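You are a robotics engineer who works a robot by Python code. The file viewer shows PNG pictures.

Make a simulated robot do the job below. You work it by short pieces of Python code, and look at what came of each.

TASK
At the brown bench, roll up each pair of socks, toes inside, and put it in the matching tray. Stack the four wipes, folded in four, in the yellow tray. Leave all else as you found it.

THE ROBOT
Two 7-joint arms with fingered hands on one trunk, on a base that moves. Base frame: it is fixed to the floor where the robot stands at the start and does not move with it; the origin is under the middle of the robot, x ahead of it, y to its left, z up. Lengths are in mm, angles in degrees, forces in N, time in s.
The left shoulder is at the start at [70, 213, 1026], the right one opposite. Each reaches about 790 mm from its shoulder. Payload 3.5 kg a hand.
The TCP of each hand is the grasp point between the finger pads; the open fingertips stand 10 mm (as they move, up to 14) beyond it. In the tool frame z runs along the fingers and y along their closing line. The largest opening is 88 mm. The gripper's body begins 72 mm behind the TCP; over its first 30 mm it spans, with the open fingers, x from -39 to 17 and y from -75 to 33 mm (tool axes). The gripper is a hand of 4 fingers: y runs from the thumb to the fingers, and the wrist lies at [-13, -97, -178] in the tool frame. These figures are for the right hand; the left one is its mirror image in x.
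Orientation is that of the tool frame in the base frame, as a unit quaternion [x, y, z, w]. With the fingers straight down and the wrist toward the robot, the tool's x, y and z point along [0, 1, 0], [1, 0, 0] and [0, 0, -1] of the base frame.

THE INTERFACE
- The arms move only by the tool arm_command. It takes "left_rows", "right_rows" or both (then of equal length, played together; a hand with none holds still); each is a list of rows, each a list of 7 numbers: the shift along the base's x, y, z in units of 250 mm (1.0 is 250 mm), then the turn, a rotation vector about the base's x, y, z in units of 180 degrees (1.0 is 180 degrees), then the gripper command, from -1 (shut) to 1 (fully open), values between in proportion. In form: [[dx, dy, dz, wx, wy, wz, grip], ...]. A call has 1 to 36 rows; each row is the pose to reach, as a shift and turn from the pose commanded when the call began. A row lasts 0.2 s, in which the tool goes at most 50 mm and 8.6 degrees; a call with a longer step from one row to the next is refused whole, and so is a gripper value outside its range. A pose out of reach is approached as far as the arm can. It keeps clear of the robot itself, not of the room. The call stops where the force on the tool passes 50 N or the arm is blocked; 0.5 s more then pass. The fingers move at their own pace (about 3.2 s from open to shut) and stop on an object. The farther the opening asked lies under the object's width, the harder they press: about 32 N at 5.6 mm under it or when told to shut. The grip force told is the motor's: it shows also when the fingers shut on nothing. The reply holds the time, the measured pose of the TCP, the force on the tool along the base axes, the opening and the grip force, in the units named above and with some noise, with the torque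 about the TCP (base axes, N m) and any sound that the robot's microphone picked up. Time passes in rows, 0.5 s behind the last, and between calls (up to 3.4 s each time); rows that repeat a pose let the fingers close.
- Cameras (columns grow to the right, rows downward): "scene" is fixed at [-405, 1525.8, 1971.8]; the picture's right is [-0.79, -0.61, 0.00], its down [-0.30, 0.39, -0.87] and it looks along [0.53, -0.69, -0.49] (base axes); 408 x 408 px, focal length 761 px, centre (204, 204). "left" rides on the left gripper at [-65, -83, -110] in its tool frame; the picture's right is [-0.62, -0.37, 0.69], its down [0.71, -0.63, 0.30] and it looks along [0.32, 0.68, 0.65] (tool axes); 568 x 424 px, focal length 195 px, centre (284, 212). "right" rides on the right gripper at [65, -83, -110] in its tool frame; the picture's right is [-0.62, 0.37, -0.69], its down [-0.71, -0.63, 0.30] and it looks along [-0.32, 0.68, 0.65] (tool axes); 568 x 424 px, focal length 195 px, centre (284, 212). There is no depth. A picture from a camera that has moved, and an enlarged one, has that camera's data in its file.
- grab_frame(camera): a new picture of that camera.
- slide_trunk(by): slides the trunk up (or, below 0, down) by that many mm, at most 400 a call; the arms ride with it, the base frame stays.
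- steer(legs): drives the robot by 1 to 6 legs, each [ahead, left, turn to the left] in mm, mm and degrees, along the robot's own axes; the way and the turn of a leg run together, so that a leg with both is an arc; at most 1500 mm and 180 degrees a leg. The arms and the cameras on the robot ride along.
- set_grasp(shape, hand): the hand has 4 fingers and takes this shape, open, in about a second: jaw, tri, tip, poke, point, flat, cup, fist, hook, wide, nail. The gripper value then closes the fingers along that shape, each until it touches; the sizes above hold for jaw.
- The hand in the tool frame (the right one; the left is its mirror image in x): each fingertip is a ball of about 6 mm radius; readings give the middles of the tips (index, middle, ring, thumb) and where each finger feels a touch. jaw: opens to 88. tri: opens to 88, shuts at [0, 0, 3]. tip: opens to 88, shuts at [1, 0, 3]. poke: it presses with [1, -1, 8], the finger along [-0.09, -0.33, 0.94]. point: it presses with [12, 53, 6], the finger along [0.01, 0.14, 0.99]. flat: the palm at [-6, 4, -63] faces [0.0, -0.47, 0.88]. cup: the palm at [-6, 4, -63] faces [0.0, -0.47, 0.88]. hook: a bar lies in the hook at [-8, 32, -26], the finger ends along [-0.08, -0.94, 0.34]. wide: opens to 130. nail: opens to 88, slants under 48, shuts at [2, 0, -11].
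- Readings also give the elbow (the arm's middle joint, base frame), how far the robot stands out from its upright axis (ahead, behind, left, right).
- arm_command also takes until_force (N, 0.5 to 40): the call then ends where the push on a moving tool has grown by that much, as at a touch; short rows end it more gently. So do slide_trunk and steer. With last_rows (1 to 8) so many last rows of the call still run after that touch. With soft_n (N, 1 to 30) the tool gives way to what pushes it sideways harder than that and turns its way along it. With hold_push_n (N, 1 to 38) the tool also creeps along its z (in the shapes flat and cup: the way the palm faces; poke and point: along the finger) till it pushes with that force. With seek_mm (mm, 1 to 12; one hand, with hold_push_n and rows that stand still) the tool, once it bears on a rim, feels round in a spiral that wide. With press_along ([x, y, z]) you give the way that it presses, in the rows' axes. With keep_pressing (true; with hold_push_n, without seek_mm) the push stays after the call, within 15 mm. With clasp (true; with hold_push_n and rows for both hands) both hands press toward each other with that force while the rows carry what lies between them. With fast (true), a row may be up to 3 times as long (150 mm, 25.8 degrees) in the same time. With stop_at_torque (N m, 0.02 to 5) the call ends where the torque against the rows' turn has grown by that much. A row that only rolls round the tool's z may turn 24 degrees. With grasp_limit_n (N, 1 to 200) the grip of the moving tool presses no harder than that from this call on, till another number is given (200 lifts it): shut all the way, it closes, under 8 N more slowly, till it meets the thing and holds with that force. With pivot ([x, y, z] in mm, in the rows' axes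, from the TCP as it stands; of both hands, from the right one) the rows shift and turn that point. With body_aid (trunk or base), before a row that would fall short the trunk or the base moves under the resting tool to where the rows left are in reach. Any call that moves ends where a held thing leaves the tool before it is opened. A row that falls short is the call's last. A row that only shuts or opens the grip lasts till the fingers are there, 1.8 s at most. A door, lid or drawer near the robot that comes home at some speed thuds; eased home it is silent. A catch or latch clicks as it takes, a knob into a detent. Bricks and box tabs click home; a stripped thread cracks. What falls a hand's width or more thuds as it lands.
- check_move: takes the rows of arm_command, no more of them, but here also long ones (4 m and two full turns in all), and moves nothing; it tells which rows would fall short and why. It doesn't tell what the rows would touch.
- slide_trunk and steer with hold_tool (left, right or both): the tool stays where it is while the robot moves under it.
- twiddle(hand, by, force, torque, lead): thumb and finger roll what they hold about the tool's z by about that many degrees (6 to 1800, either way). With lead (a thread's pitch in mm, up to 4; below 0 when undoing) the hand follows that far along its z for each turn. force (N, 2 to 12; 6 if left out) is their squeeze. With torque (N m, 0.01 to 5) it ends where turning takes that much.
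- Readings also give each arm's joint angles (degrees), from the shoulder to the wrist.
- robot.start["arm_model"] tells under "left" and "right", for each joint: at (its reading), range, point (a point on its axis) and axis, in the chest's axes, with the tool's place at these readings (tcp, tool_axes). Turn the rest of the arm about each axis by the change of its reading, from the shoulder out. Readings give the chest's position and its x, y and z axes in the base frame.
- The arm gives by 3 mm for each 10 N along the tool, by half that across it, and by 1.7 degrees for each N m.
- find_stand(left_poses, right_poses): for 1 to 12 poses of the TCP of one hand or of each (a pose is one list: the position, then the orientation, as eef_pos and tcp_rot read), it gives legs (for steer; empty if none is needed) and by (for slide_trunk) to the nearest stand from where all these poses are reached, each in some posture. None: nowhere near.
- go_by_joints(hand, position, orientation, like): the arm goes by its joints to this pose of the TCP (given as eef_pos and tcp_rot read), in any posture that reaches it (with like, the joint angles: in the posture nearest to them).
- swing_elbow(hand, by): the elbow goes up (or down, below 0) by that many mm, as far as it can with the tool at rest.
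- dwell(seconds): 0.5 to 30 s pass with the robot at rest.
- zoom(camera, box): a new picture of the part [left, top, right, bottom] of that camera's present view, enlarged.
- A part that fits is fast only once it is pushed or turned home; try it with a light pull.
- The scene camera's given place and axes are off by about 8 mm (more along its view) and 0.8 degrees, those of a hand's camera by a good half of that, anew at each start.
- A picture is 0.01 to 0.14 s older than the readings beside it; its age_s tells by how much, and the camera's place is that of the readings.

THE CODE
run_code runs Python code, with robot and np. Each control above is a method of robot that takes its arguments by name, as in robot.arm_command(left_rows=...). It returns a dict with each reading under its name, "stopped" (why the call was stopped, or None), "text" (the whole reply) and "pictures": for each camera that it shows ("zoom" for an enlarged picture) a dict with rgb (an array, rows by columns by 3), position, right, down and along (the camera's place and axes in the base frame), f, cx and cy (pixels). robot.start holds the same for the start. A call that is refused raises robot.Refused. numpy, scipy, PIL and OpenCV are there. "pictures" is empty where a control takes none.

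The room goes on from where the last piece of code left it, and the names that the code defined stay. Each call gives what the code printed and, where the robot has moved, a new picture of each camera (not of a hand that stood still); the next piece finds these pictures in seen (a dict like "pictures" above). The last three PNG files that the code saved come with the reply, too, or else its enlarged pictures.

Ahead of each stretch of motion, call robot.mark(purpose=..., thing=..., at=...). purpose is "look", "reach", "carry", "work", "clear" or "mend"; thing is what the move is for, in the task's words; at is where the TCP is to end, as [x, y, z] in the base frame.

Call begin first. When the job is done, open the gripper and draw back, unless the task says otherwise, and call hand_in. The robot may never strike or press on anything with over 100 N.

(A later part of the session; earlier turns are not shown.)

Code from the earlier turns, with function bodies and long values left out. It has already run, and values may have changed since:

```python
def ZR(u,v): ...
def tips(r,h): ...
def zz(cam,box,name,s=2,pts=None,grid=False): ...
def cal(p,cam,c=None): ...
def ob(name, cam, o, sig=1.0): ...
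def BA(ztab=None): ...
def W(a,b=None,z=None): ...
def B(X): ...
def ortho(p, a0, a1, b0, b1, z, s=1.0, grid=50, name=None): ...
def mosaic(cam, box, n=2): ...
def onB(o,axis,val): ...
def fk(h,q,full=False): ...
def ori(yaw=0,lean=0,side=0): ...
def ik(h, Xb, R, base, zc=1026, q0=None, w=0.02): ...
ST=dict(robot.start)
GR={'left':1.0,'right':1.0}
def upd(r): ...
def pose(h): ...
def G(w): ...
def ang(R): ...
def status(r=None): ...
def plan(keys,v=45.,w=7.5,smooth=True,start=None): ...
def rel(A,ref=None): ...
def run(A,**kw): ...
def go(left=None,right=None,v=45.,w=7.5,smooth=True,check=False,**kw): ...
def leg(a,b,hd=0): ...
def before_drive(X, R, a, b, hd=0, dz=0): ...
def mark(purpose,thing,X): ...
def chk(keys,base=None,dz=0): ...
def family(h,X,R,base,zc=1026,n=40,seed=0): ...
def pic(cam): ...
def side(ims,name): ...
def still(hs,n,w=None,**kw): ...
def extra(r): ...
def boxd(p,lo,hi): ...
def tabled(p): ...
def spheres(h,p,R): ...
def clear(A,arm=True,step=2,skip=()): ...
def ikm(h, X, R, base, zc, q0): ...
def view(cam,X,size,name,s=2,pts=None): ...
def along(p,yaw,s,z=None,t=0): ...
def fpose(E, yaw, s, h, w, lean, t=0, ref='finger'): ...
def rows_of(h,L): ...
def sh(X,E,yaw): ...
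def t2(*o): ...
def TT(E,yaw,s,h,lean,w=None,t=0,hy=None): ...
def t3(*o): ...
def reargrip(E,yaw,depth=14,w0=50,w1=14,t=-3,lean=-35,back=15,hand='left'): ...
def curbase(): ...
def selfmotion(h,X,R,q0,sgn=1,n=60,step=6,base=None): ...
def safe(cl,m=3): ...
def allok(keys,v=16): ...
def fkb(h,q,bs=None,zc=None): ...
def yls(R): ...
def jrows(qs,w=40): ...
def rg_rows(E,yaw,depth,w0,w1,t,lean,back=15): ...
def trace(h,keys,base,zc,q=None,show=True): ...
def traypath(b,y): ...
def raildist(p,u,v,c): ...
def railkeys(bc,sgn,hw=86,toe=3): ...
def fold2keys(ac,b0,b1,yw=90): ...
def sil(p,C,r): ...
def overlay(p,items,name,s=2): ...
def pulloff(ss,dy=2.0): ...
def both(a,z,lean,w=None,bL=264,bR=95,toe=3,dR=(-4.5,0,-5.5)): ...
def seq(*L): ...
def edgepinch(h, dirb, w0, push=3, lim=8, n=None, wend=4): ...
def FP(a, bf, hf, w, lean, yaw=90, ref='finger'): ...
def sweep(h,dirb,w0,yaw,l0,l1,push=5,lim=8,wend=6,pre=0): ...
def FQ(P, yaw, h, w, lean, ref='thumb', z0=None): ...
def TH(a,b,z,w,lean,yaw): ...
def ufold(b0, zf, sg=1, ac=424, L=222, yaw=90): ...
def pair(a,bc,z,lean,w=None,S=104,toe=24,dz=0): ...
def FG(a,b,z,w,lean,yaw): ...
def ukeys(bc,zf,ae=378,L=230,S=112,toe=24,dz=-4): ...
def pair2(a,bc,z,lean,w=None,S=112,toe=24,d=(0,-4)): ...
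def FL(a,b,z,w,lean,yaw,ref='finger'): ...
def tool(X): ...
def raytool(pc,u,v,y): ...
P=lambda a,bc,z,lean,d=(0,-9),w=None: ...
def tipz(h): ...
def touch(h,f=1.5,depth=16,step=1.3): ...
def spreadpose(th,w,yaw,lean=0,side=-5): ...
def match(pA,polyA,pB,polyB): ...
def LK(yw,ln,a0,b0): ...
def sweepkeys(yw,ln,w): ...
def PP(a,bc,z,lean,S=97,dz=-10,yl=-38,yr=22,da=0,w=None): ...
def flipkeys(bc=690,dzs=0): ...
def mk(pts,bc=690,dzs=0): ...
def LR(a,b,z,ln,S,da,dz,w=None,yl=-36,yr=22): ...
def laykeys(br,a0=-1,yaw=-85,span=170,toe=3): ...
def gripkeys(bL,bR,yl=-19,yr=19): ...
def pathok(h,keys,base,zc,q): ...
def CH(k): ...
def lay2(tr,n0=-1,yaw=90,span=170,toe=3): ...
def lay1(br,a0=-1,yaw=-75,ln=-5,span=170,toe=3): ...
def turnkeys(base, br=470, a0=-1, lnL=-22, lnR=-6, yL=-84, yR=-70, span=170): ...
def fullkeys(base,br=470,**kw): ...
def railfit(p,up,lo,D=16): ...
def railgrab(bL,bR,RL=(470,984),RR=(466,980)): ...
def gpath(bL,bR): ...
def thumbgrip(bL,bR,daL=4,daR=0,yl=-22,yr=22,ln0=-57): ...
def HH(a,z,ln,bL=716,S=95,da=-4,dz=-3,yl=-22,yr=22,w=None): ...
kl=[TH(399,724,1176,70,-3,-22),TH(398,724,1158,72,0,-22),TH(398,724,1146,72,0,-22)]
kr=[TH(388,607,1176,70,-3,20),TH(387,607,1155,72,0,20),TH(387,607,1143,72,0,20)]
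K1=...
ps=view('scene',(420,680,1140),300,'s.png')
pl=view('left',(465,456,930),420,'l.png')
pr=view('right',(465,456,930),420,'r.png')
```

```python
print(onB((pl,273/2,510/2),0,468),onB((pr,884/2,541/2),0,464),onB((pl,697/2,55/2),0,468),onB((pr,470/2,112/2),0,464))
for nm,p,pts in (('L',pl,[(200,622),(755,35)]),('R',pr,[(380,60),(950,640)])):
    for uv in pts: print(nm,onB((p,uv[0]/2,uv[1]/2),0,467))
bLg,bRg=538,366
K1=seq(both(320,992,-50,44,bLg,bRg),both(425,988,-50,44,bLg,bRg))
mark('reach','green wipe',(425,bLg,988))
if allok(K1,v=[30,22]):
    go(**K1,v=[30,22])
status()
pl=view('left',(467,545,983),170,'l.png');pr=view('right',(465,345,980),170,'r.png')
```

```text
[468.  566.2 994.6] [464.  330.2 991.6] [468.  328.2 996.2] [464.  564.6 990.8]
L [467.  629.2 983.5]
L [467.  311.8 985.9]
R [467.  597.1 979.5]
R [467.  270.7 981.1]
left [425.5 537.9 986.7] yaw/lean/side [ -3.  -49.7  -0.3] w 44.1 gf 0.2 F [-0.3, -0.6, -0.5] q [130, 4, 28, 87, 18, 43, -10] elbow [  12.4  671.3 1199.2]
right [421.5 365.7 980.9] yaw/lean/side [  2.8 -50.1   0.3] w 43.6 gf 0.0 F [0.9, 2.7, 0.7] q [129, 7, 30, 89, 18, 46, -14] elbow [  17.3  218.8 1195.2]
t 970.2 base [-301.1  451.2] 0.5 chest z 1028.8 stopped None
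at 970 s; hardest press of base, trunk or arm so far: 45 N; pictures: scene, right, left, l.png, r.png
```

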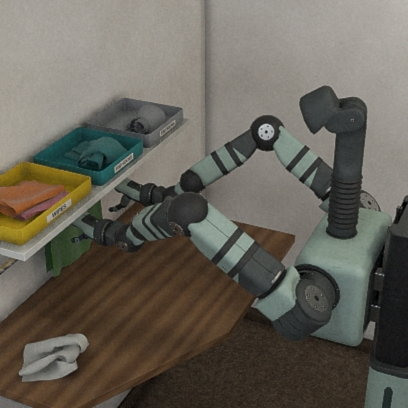

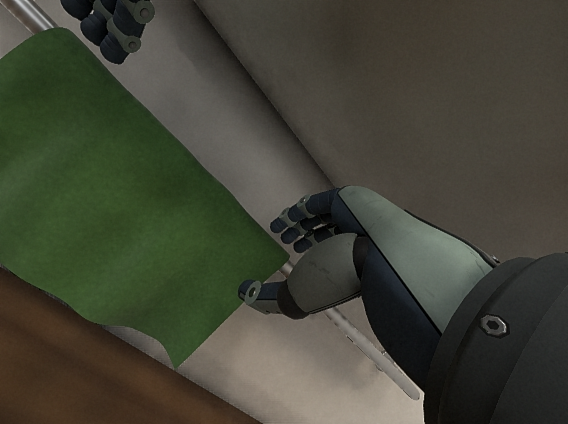

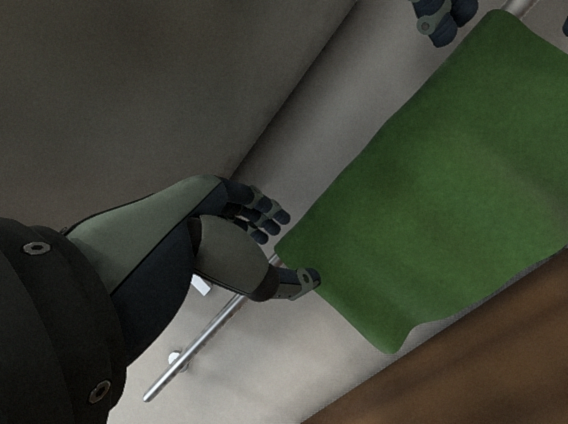

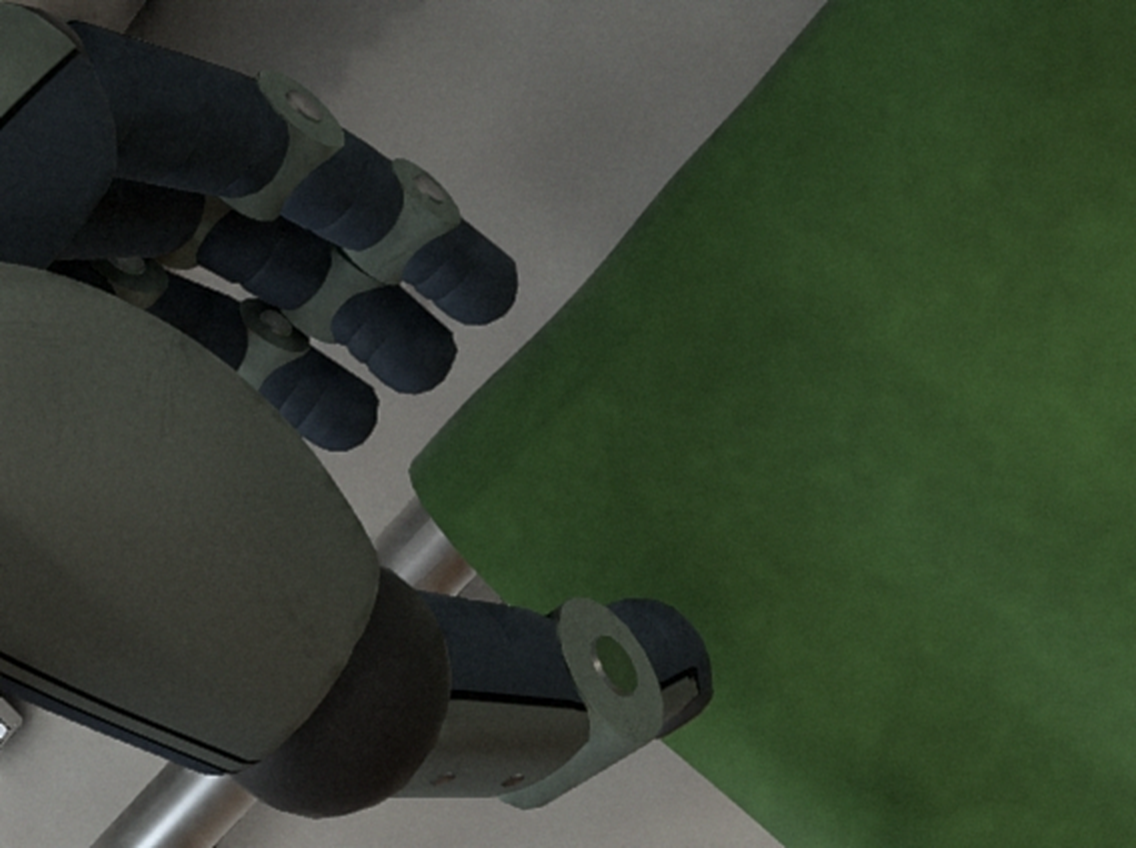

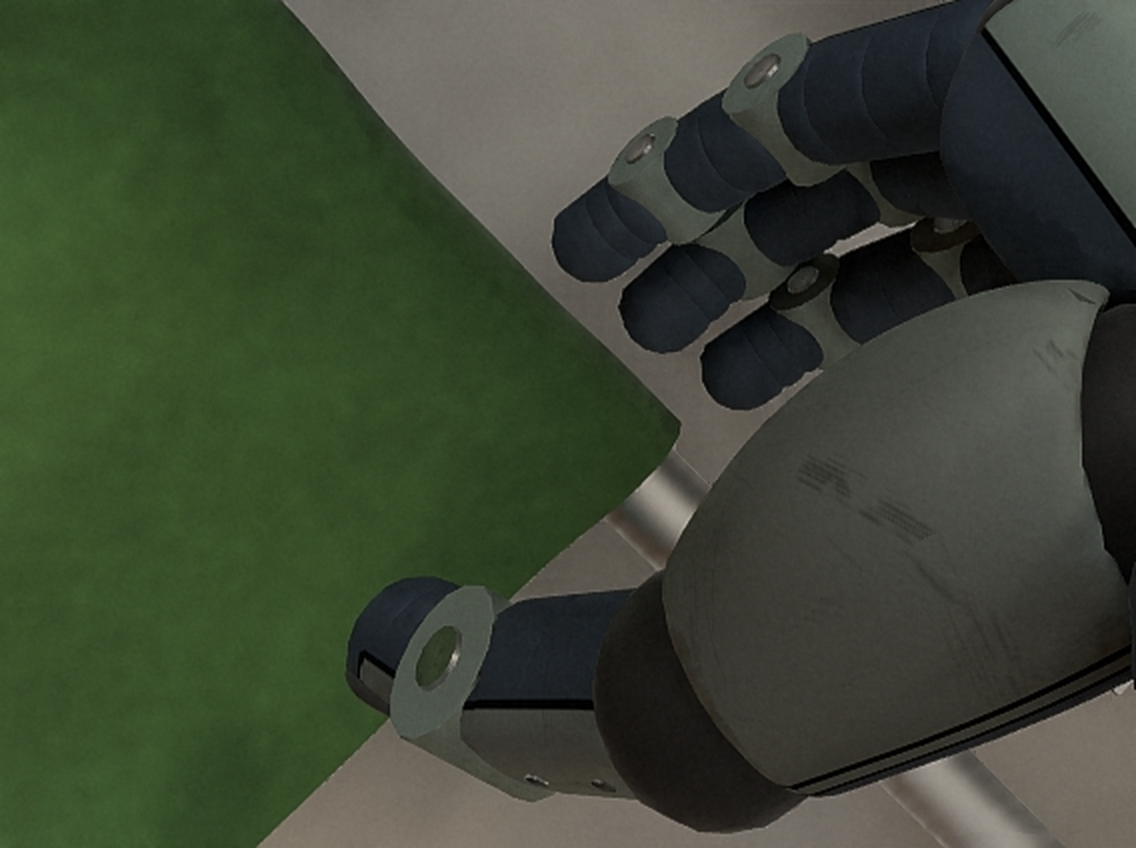

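```python
bLg,bRg=535,362
K1=railgrab(bLg,bRg,RL=(469.5,983.5),RR=(465.5,979.5))
mark('reach','green wipe',K1['left'][-1][0])
go(**K1,v=[14,7],until_force=8)
if not ST['stopped']:
    still(['left','right'],2,0,grasp_limit_n=8);status()
    mark('carry','green wipe',(449,bLg,1007))
    r=upd(robot.arm_command(**pulloff([3,6,9,12,14.5,17,19,21,23,24.5,26,27.5,29,31,35]),until_force=22))
    GR['left']=GR['right']=-1
status()
pl=view('left',(455,520,983),200,'l.png');pr=view('right',(455,380,980),200,'r.png')
```

```text
left [474.3 534.6 980.4] yaw/lean/side [ -2.8 -50.1   0.1] w 0.0 gf 8.0 F [4.9, 0.2, 0.0] q [122, 0, 26, 70, 14, 36, -13] elbow [  32.9  654.  1164.1]
right [469.9 361.8 978.9] yaw/lean/side [  3.6 -50.1  -0.5] w 9.2 gf 7.9 F [2.4, 3.7, 4.7] q [123, 4, 27, 74, 13, 38, -17] elbow [  33.9  233.8 1168.2]
t 976.2 base [-301.   451.1] 0.6 chest z 1029.0 stopped None
left [ 447.1  534.8 1004.7] yaw/lean/side [ -2.9 -50.3   0.2] w 0.0 gf 8.4 F [-0.4, -0.5, -1.0] q [129, 2, 28, 79, 17, 38, -11] elbow [  15.2  662.3 1194.1]
right [ 443.2  361.3 1000.8] yaw/lean/side [  3.3 -49.7  -0.3] w 4.1 gf 8.2 F [1.0, 2.9, 0.6] q [129, 6, 29, 82, 16, 40, -16] elbow [  18.4  223.9 1193.9]
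t 979.8 base [-301.1  451.2] 0.6 chest z 1028.9 stopped None
at 981 s; hardest press of base, trunk or arm so far: 45 N; pictures: scene, right, left, l.png, r.png
```

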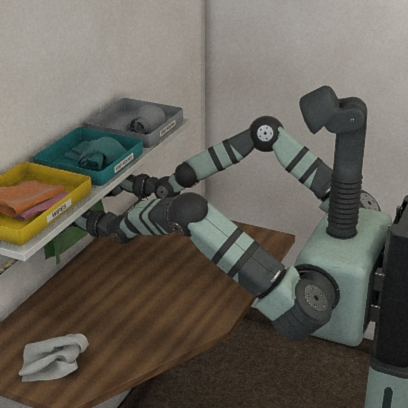

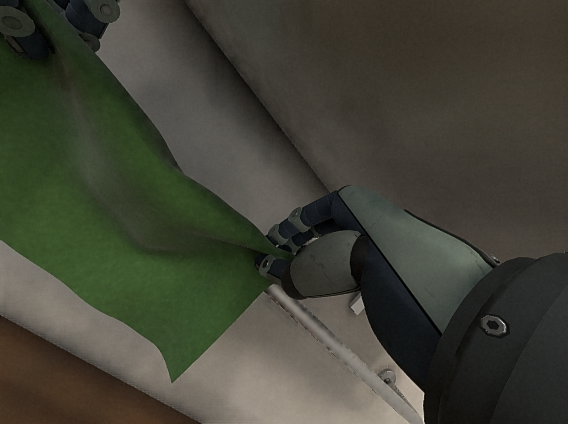

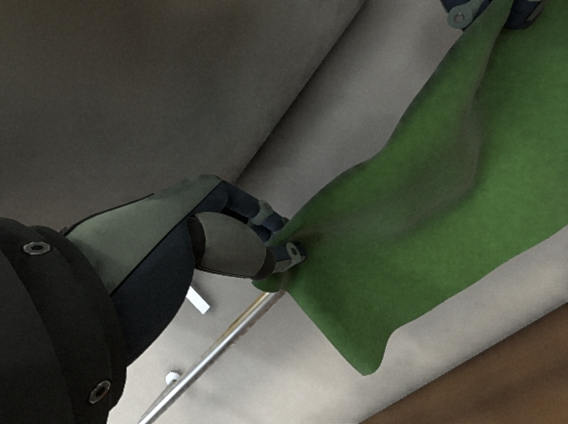

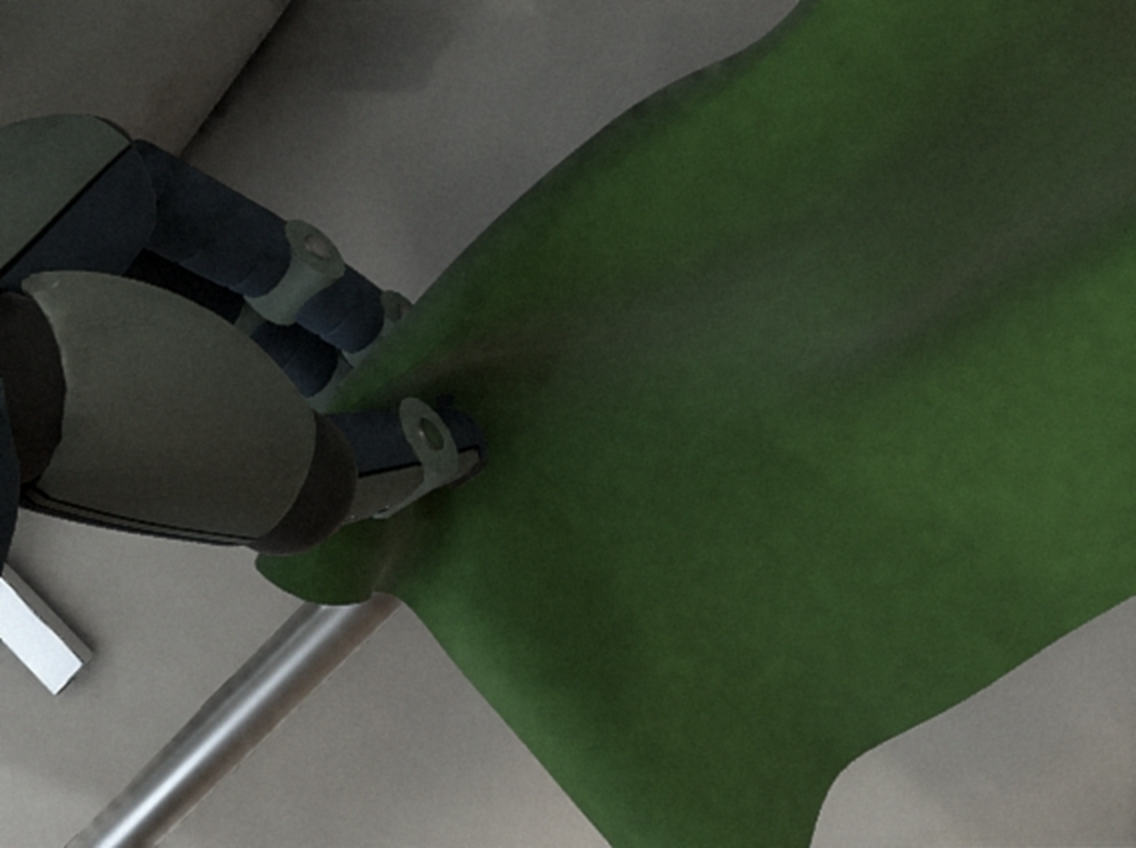

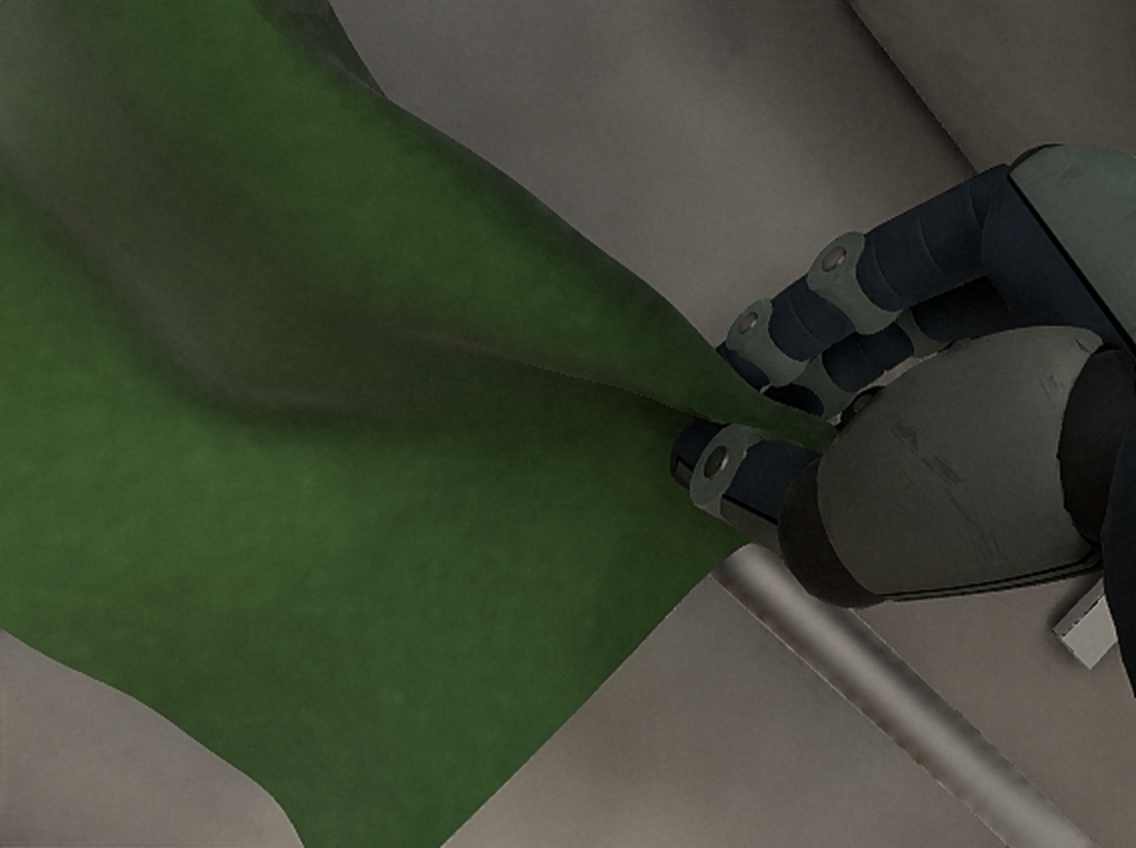

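```python
K1=seq(both(390,1003,-50,None,bLg,bRg),both(325,998,-48,None,bLg,bRg),both(300,970,-38,None,bLg,bRg))
mark('carry','green wipe',(300,bLg,970))
if allok(K1,v=[14,16,14]):
    go(**K1,v=[14,16,14])
    p1l=pic('left');p1r=pic('right')
    base=(-320,775,-28)
    mark('carry','green wipe',(250,563,969))
    upd(robot.steer(legs=[leg(*base)]))
    kw=dict(a0=4,lnL=-25,lnR=-18,yL=-90,yR=-80,span=173)
    K=turnkeys(curbase()[0],455,**kw);K={h:K[h][1:] for h in K}
    if allok(K):
        mark('carry','green wipe',K['left'][2][0])
        go(**{h:K[h][:3] for h in K},v=24,w=6)
status()
ps=view('scene',(90,330,850),400,'s.png')
pl=view('left',(90,305,840),400,'l.png');pr=view('right',(70,305,840),400,'r.png')
```

```text
left [177.3 306.6 930.3] yaw/lean/side [-90.  -25.1   0.1] w 0.0 gf 8.0 F [-0.7, -0.5, -0.5] q [108, -12, 38, 40, -13, -26, -42] elbow [  49.   727.1 1098. ]
right [  3.8 306.3 925.3] yaw/lean/side [-79.9 -17.9  -0.2] w 4.1 gf 7.9 F [1.0, 0.8, 0.1] q [148, 2, 30, 118, 68, -2, 50] elbow [-199.9  469.7 1265.9]
t 990.4 base [-323.3  770.4] -27.7 chest z 1029.3 stopped None
at 991 s; hardest press of base, trunk or arm so far: 45 N; pictures: scene, right, left, s.png, l.png, r.png
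```

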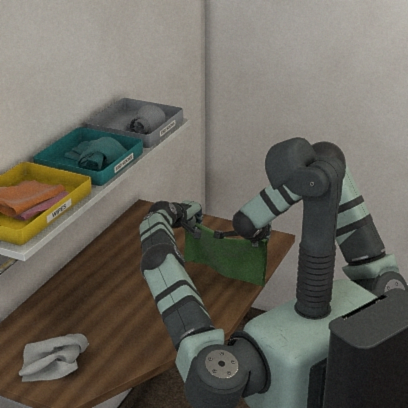

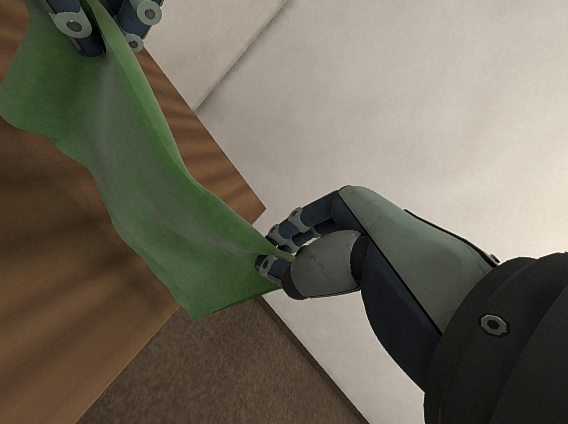

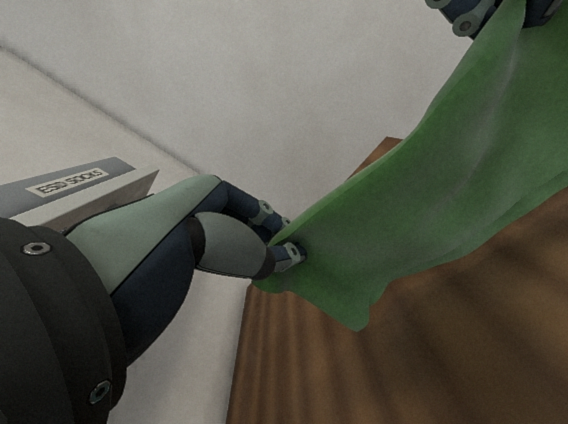

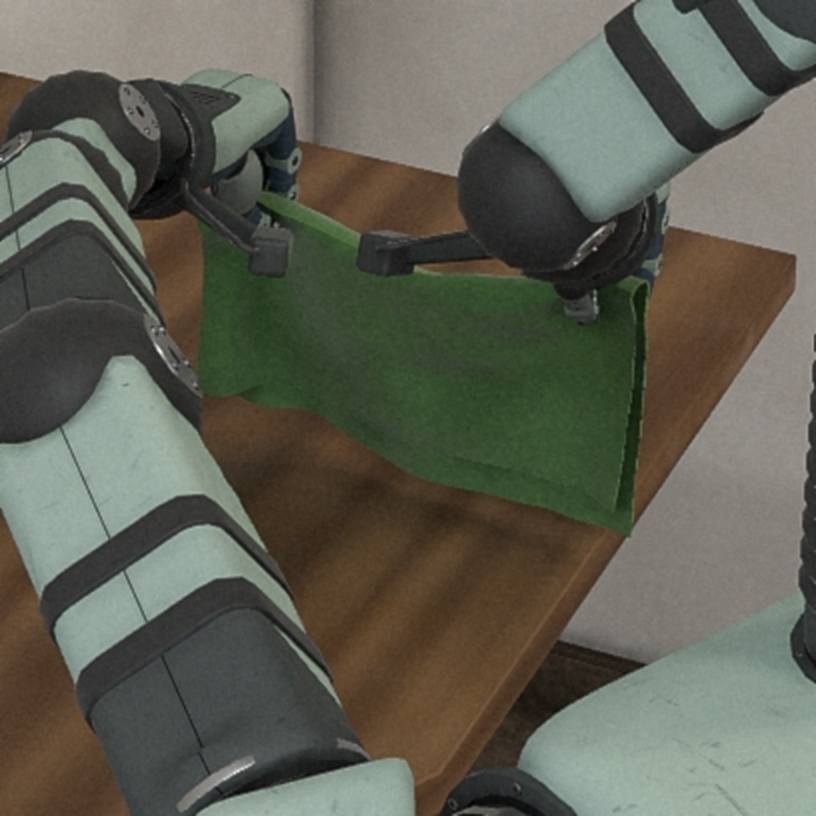

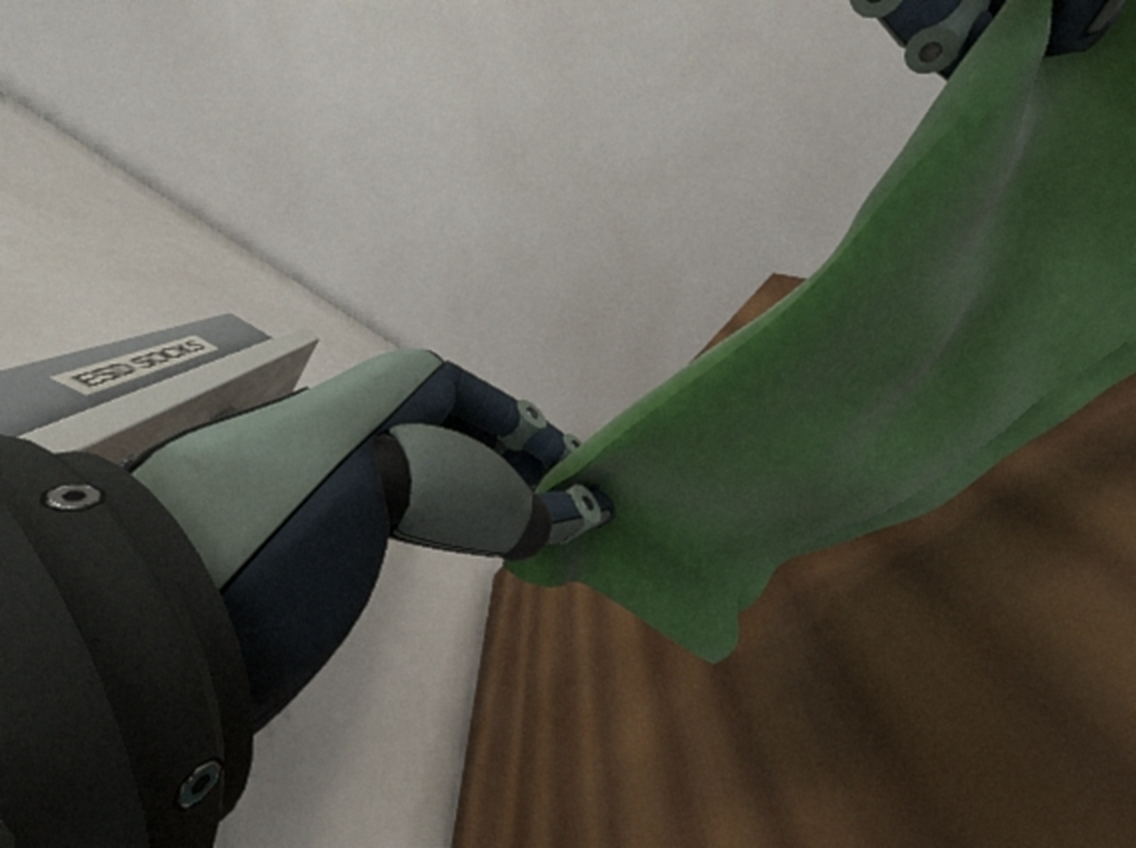

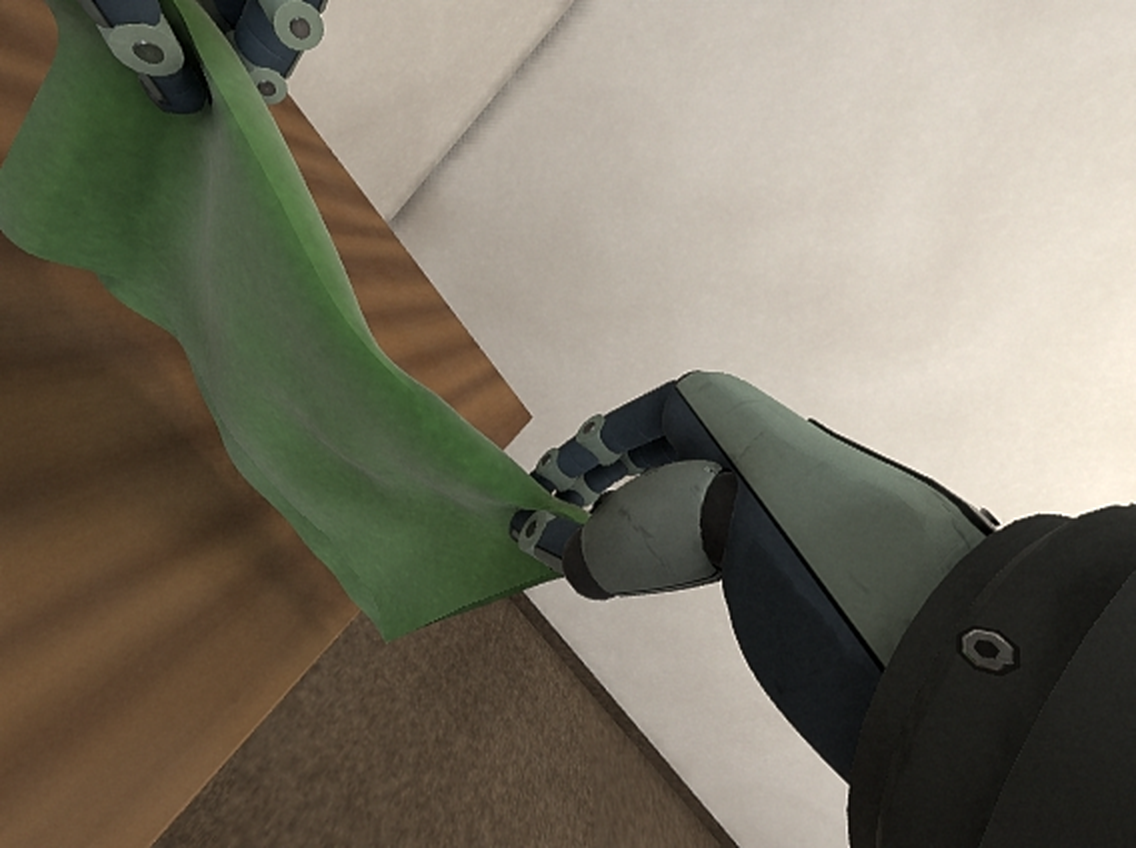

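```python
print('front',t3((pr,387,641),(ps,615,514)),'back',t3((pr,387,641),(ps,630,535)),onB((ps,647/2,281/2),1,306))
def laymirror(c,a0,span=173,lnL=-16,lnR=-10,yL=-88,yR=-80):
    L=[(95,932),(146,922),(132,895),(100,866),(58,832),(22,809),(0,799)]
    K={'left':[((a0+span,c+d,z),ori(yL,lnL),None) for d,z in L],'right':[((a0,c+d,z-4.5),ori(yR,lnR),None) for d,z in L]}
    return K
for c in (370,350,330):
    K=laymirror(c,2)
    K['left'].append(TH(175,c-32,796,22,-22,-88));K['right'].append(TH(2,c-32,792,22,-20,-80))
    print(c,allok(K))
```

```text
front (array([-14.8, 311.5, 810.8]), [3.3, 3.3]) back (array([-20.1, 302.5, 794.1]), [3.6, 3.6]) [-21.5 306.  942.1]
370 True
350 True
NOT OK left hand would fall short: row 26 (row 26: joint 2 at its end (1 is at the shoulder); short by 16.0 mm and 2.0 degrees; no clear posture reaches the last pose from here; it does with the base 100.0 mm ahead and 0.0 to the left; with body_aid the robot looks for a place from which the rows are in reach) {'left': {'IKerr': (10.1, 25)}, 'right': {}}
330 False
at 991 s; hardest press of base, trunk or arm so far: 45 N; pictures: scene
```

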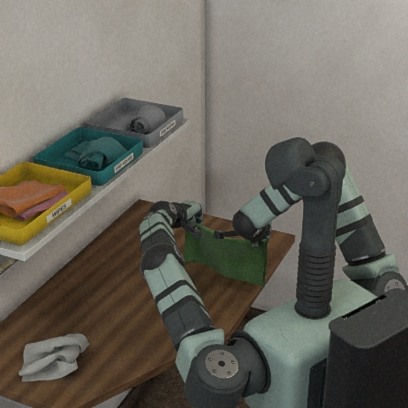

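```python
K=laymirror(350,0)
for h in K:
    for i in(0,1):
        p,R,w=K[h][i];K[h][i]=((p[0],p[1],p[2]+(2,6)[i]),R,w)
mark('carry','green wipe',K['left'][-1][0])
if allok(K):
    go(**K,v=[26,16,11,14,15,14,9])
status()
ps=view('scene',(90,400,800),400,'s.png')
pl=view('left',(100,400,790),400,'l.png');pr=view('right',(60,400,790),400,'r.png')
```

```text
left [172.  350.5 799.9] yaw/lean/side [-87.9 -15.8  -0.4] w 0.0 gf 8.2 F [-0.4, -0.2, 0.1] q [103, -10, 32, 51, -12, -17, -45] elbow [  60.8  733.9 1071.9]
right [  0.8 350.7 795. ] yaw/lean/side [-79.9  -9.8  -0. ] w 4.1 gf 8.2 F [0.7, 1.4, 2.5] q [131, -4, 28, 118, 62, 5, 66] elbow [-131.5  471.2 1202.9]
t 996.8 base [-323.3  770.4] -27.7 chest z 1029.8 stopped None
at 997 s; hardest press of base, trunk or arm so far: 45 N; pictures: scene, right, left, s.png, l.png, r.png
```

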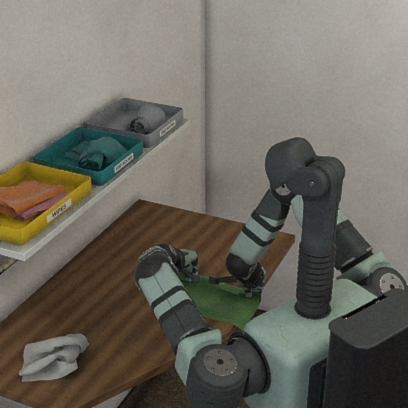

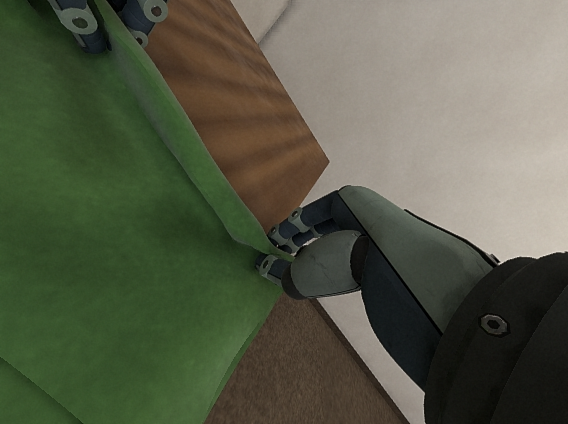

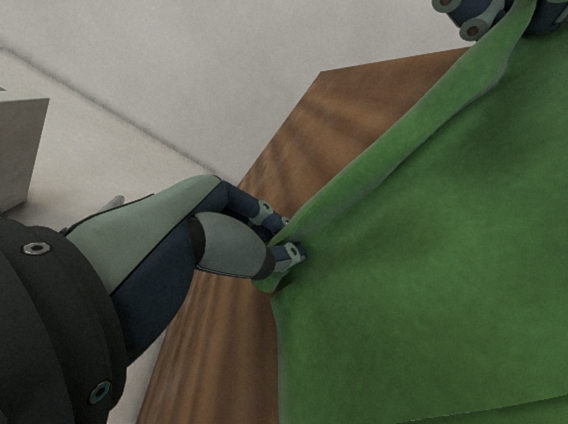

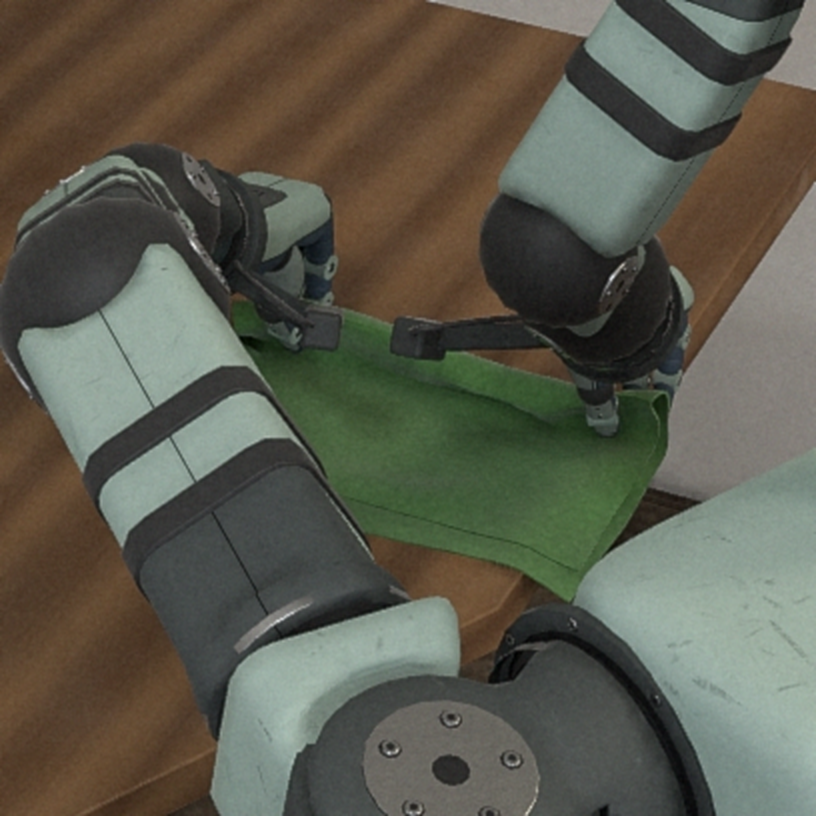

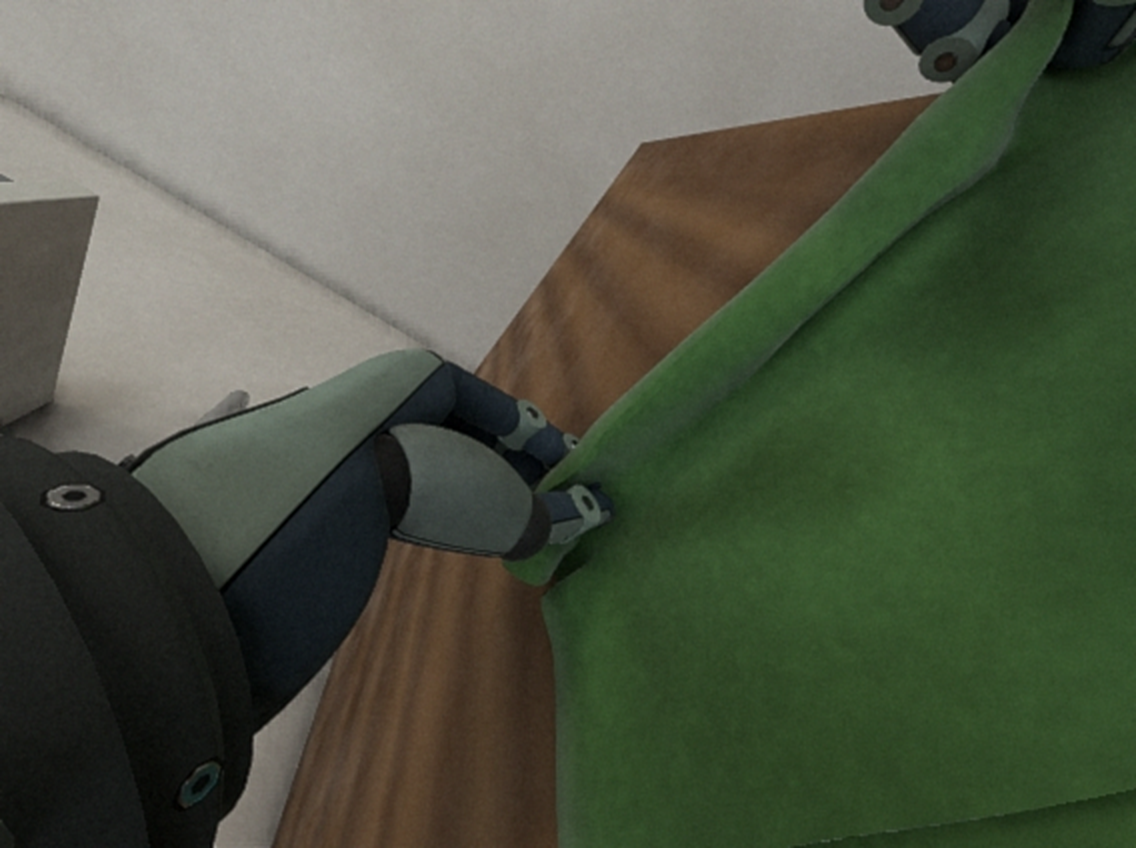

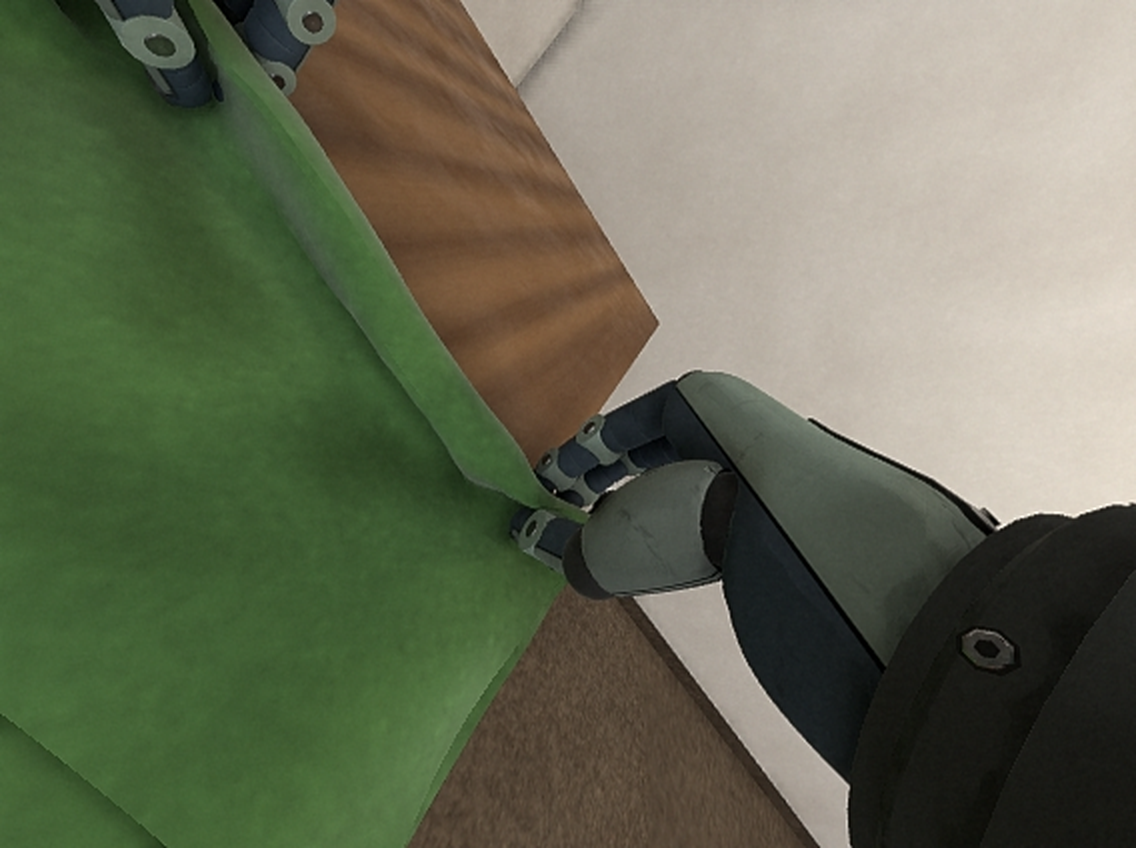

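```python
K1={'left':[TH(172,356,799,15,-18,-88),TH(172,345,799,22,-22,-88),TH(172,328,799,22,-24,-88),TH(160,350,845,36,-24,-78)],
    'right':[TH(1,356,794,15,-13,-80),TH(2,345,794,22,-17,-79),TH(4,328,794,22,-20,-78),TH(5,345,842,36,-20,-62)]}
gb=(-550,500,-7);Gp=gpath(450,345)
K2={h:K1[h][:4]+[(*before_drive(Gp[h][0][0],Gp[h][0][1],*gb),70)] for h in K1}
mark('clear','green wipe',K2['left'][-1][0])
if allok(K2,v=[3,6,8,15,28]):
    go(**K2,v=[3,6,8,15,28])
    pa_l=pic('left');pa_r=pic('right')
    mark('reach','green wipe',Gp['left'][0][0])
    upd(robot.steer(legs=[leg(*gb)]))
status()
ps=view('scene',(80,400,800),400,'s.png')
pl=view('left',(40,400,790),360,'l.png');pr=view('right',(40,400,790),360,'r.png')
```

```text
left [ 13.1 451.1 863.7] yaw/lean/side [-19.9 -34.9   0.2] w 70.6 gf 0.1 F [-0.6, -0.4, -0.8] q [124, 9, 45, 117, 40, 57, -2] elbow [-191.9  693.9 1178. ]
right [ 10.6 335.9 864.1] yaw/lean/side [ 17.9 -35.1   0.4] w 71.5 gf 0.1 F [0.6, 2.4, 1.0] q [131, 18, 12, 117, -29, 42, -52] elbow [-289.4  165.  1194. ]
t 1004.2 base [-550.4  501.9] -7.5 chest z 1029.2 stopped None
at 1004 s; hardest press of base, trunk or arm so far: 45 N; pictures: scene, right, left, s.png, l.png, r.png
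```

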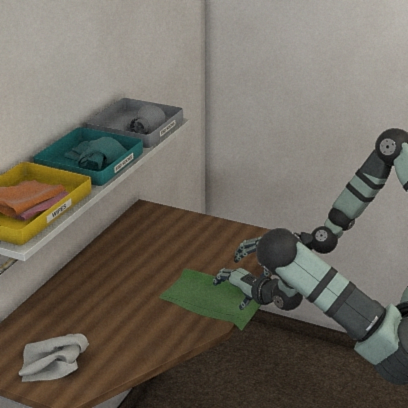

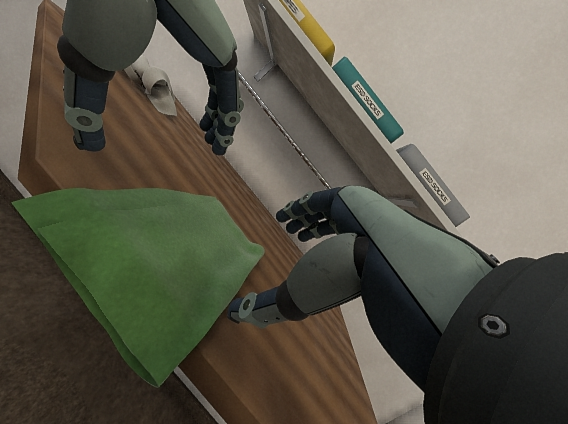

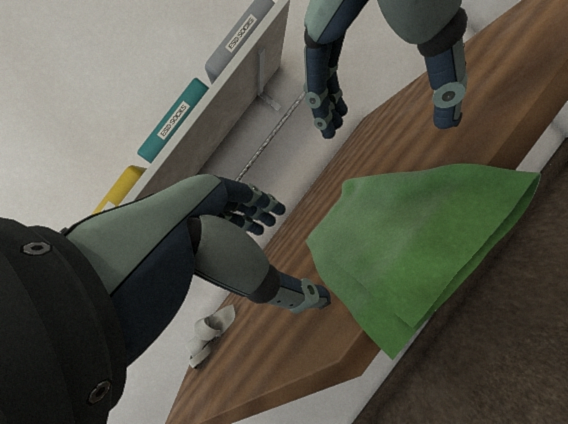

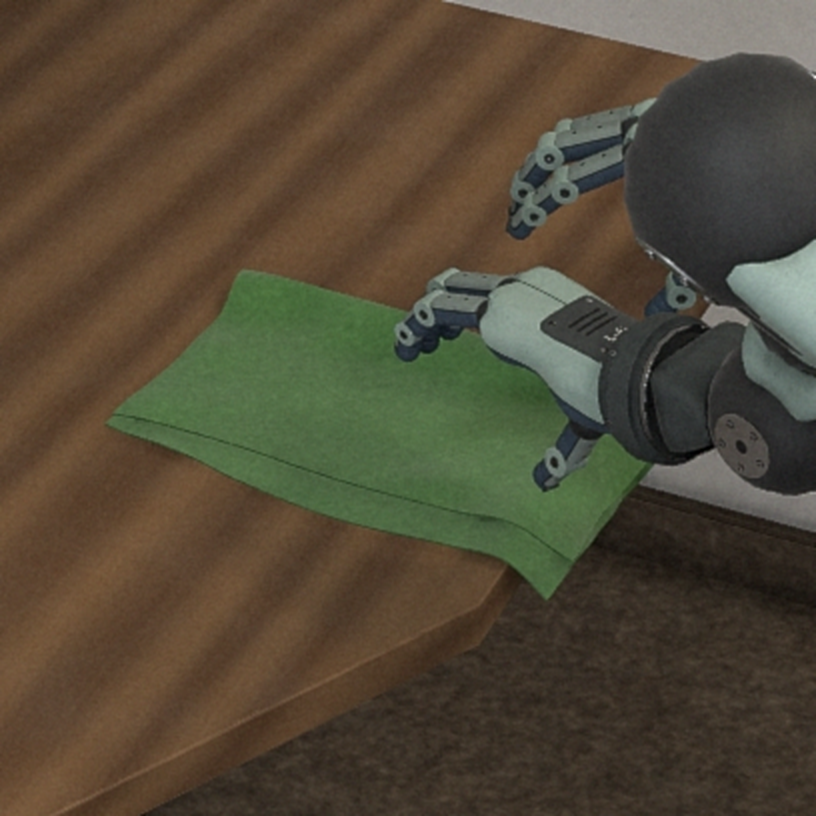

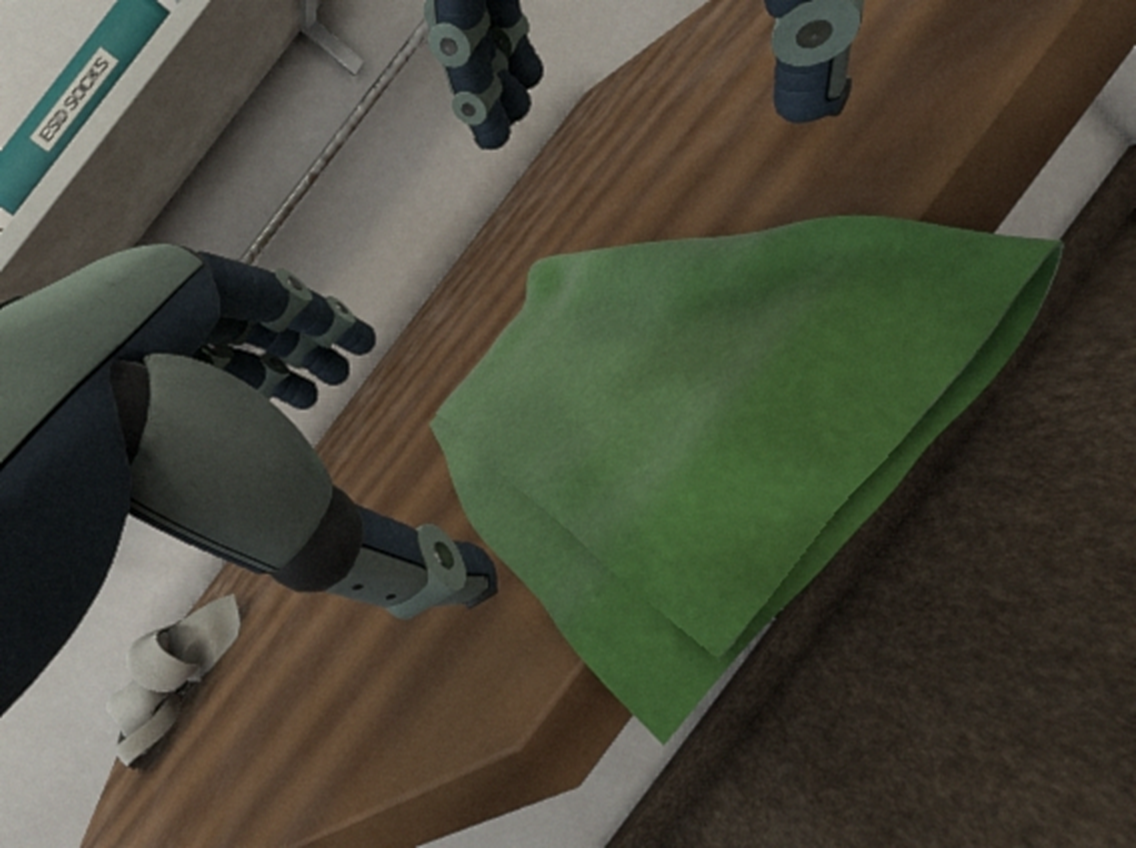

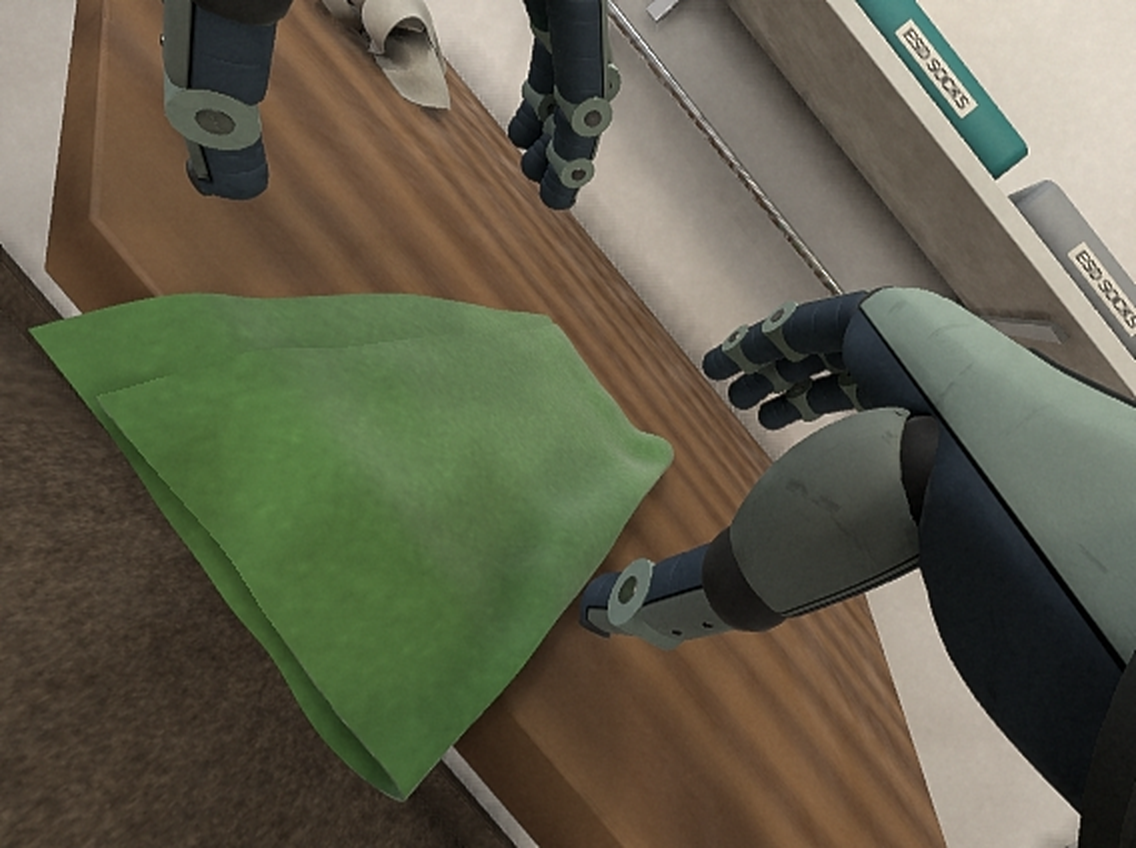

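```python
print('ridge',t3((pl,1061,242),(pr,402,800)))
print('top corner',t3((pl,718,658),(pr,97,396)),t3((pl,718,658),(pr,97,396),(ps,572,562)))
print('bottom corner',t3((pl,664,745),(pr,29,329)),t3((pl,664,745),(pr,29,329),(ps,548,600)))
for uv in [(920,215),(1075,5),(585,660),(520,748)]: print('L edge',onB((pl,uv[0]/2,uv[1]/2),2,780))
for uv in [(512,712),(620,845),(160,290),(97,218)]: print('R edge',onB((pr,uv[0]/2,uv[1]/2),2,780))
print(onB((pl,880/2,216/2),2,788),onB((pr,505/2,695/2),2,788),onB((pl,640/2,610/2),2,788))
```

```text
ridge (array([-36.4, 324.2, 785.3]), [1.5, 1.5])
top corner (array([-23.9, 442.5, 775.5]), [2.0, 2.0]) (array([-22.9, 443.1, 773.3]), [2.7, 1.5, 1.2])
bottom corner (array([-21.3, 467.7, 769.6]), [2.1, 2.1]) (array([-21. , 468.4, 768.2]), [2.8, 1.6, 1.2])
L edge [  5.  303.4 780. ]
L edge [  6.1 222.5 780. ]
L edge [  4.7 468.1 780. ]
L edge [  4.3 499.5 780. ]
R edge [-1.000e-01  3.119e+02  7.800e+02]
R edge [-7.000e-01  2.612e+02  7.800e+02]
R edge [-7.000e-01  4.708e+02  7.800e+02]
R edge [ -1.4 497.  780. ]
[  7.9 309.7 788. ] [ -6.1 319.1 788. ] [ -8.1 445.9 788. ]
at 1004 s; hardest press of base, trunk or arm so far: 45 N; pictures: none, as the robot has not moved
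```

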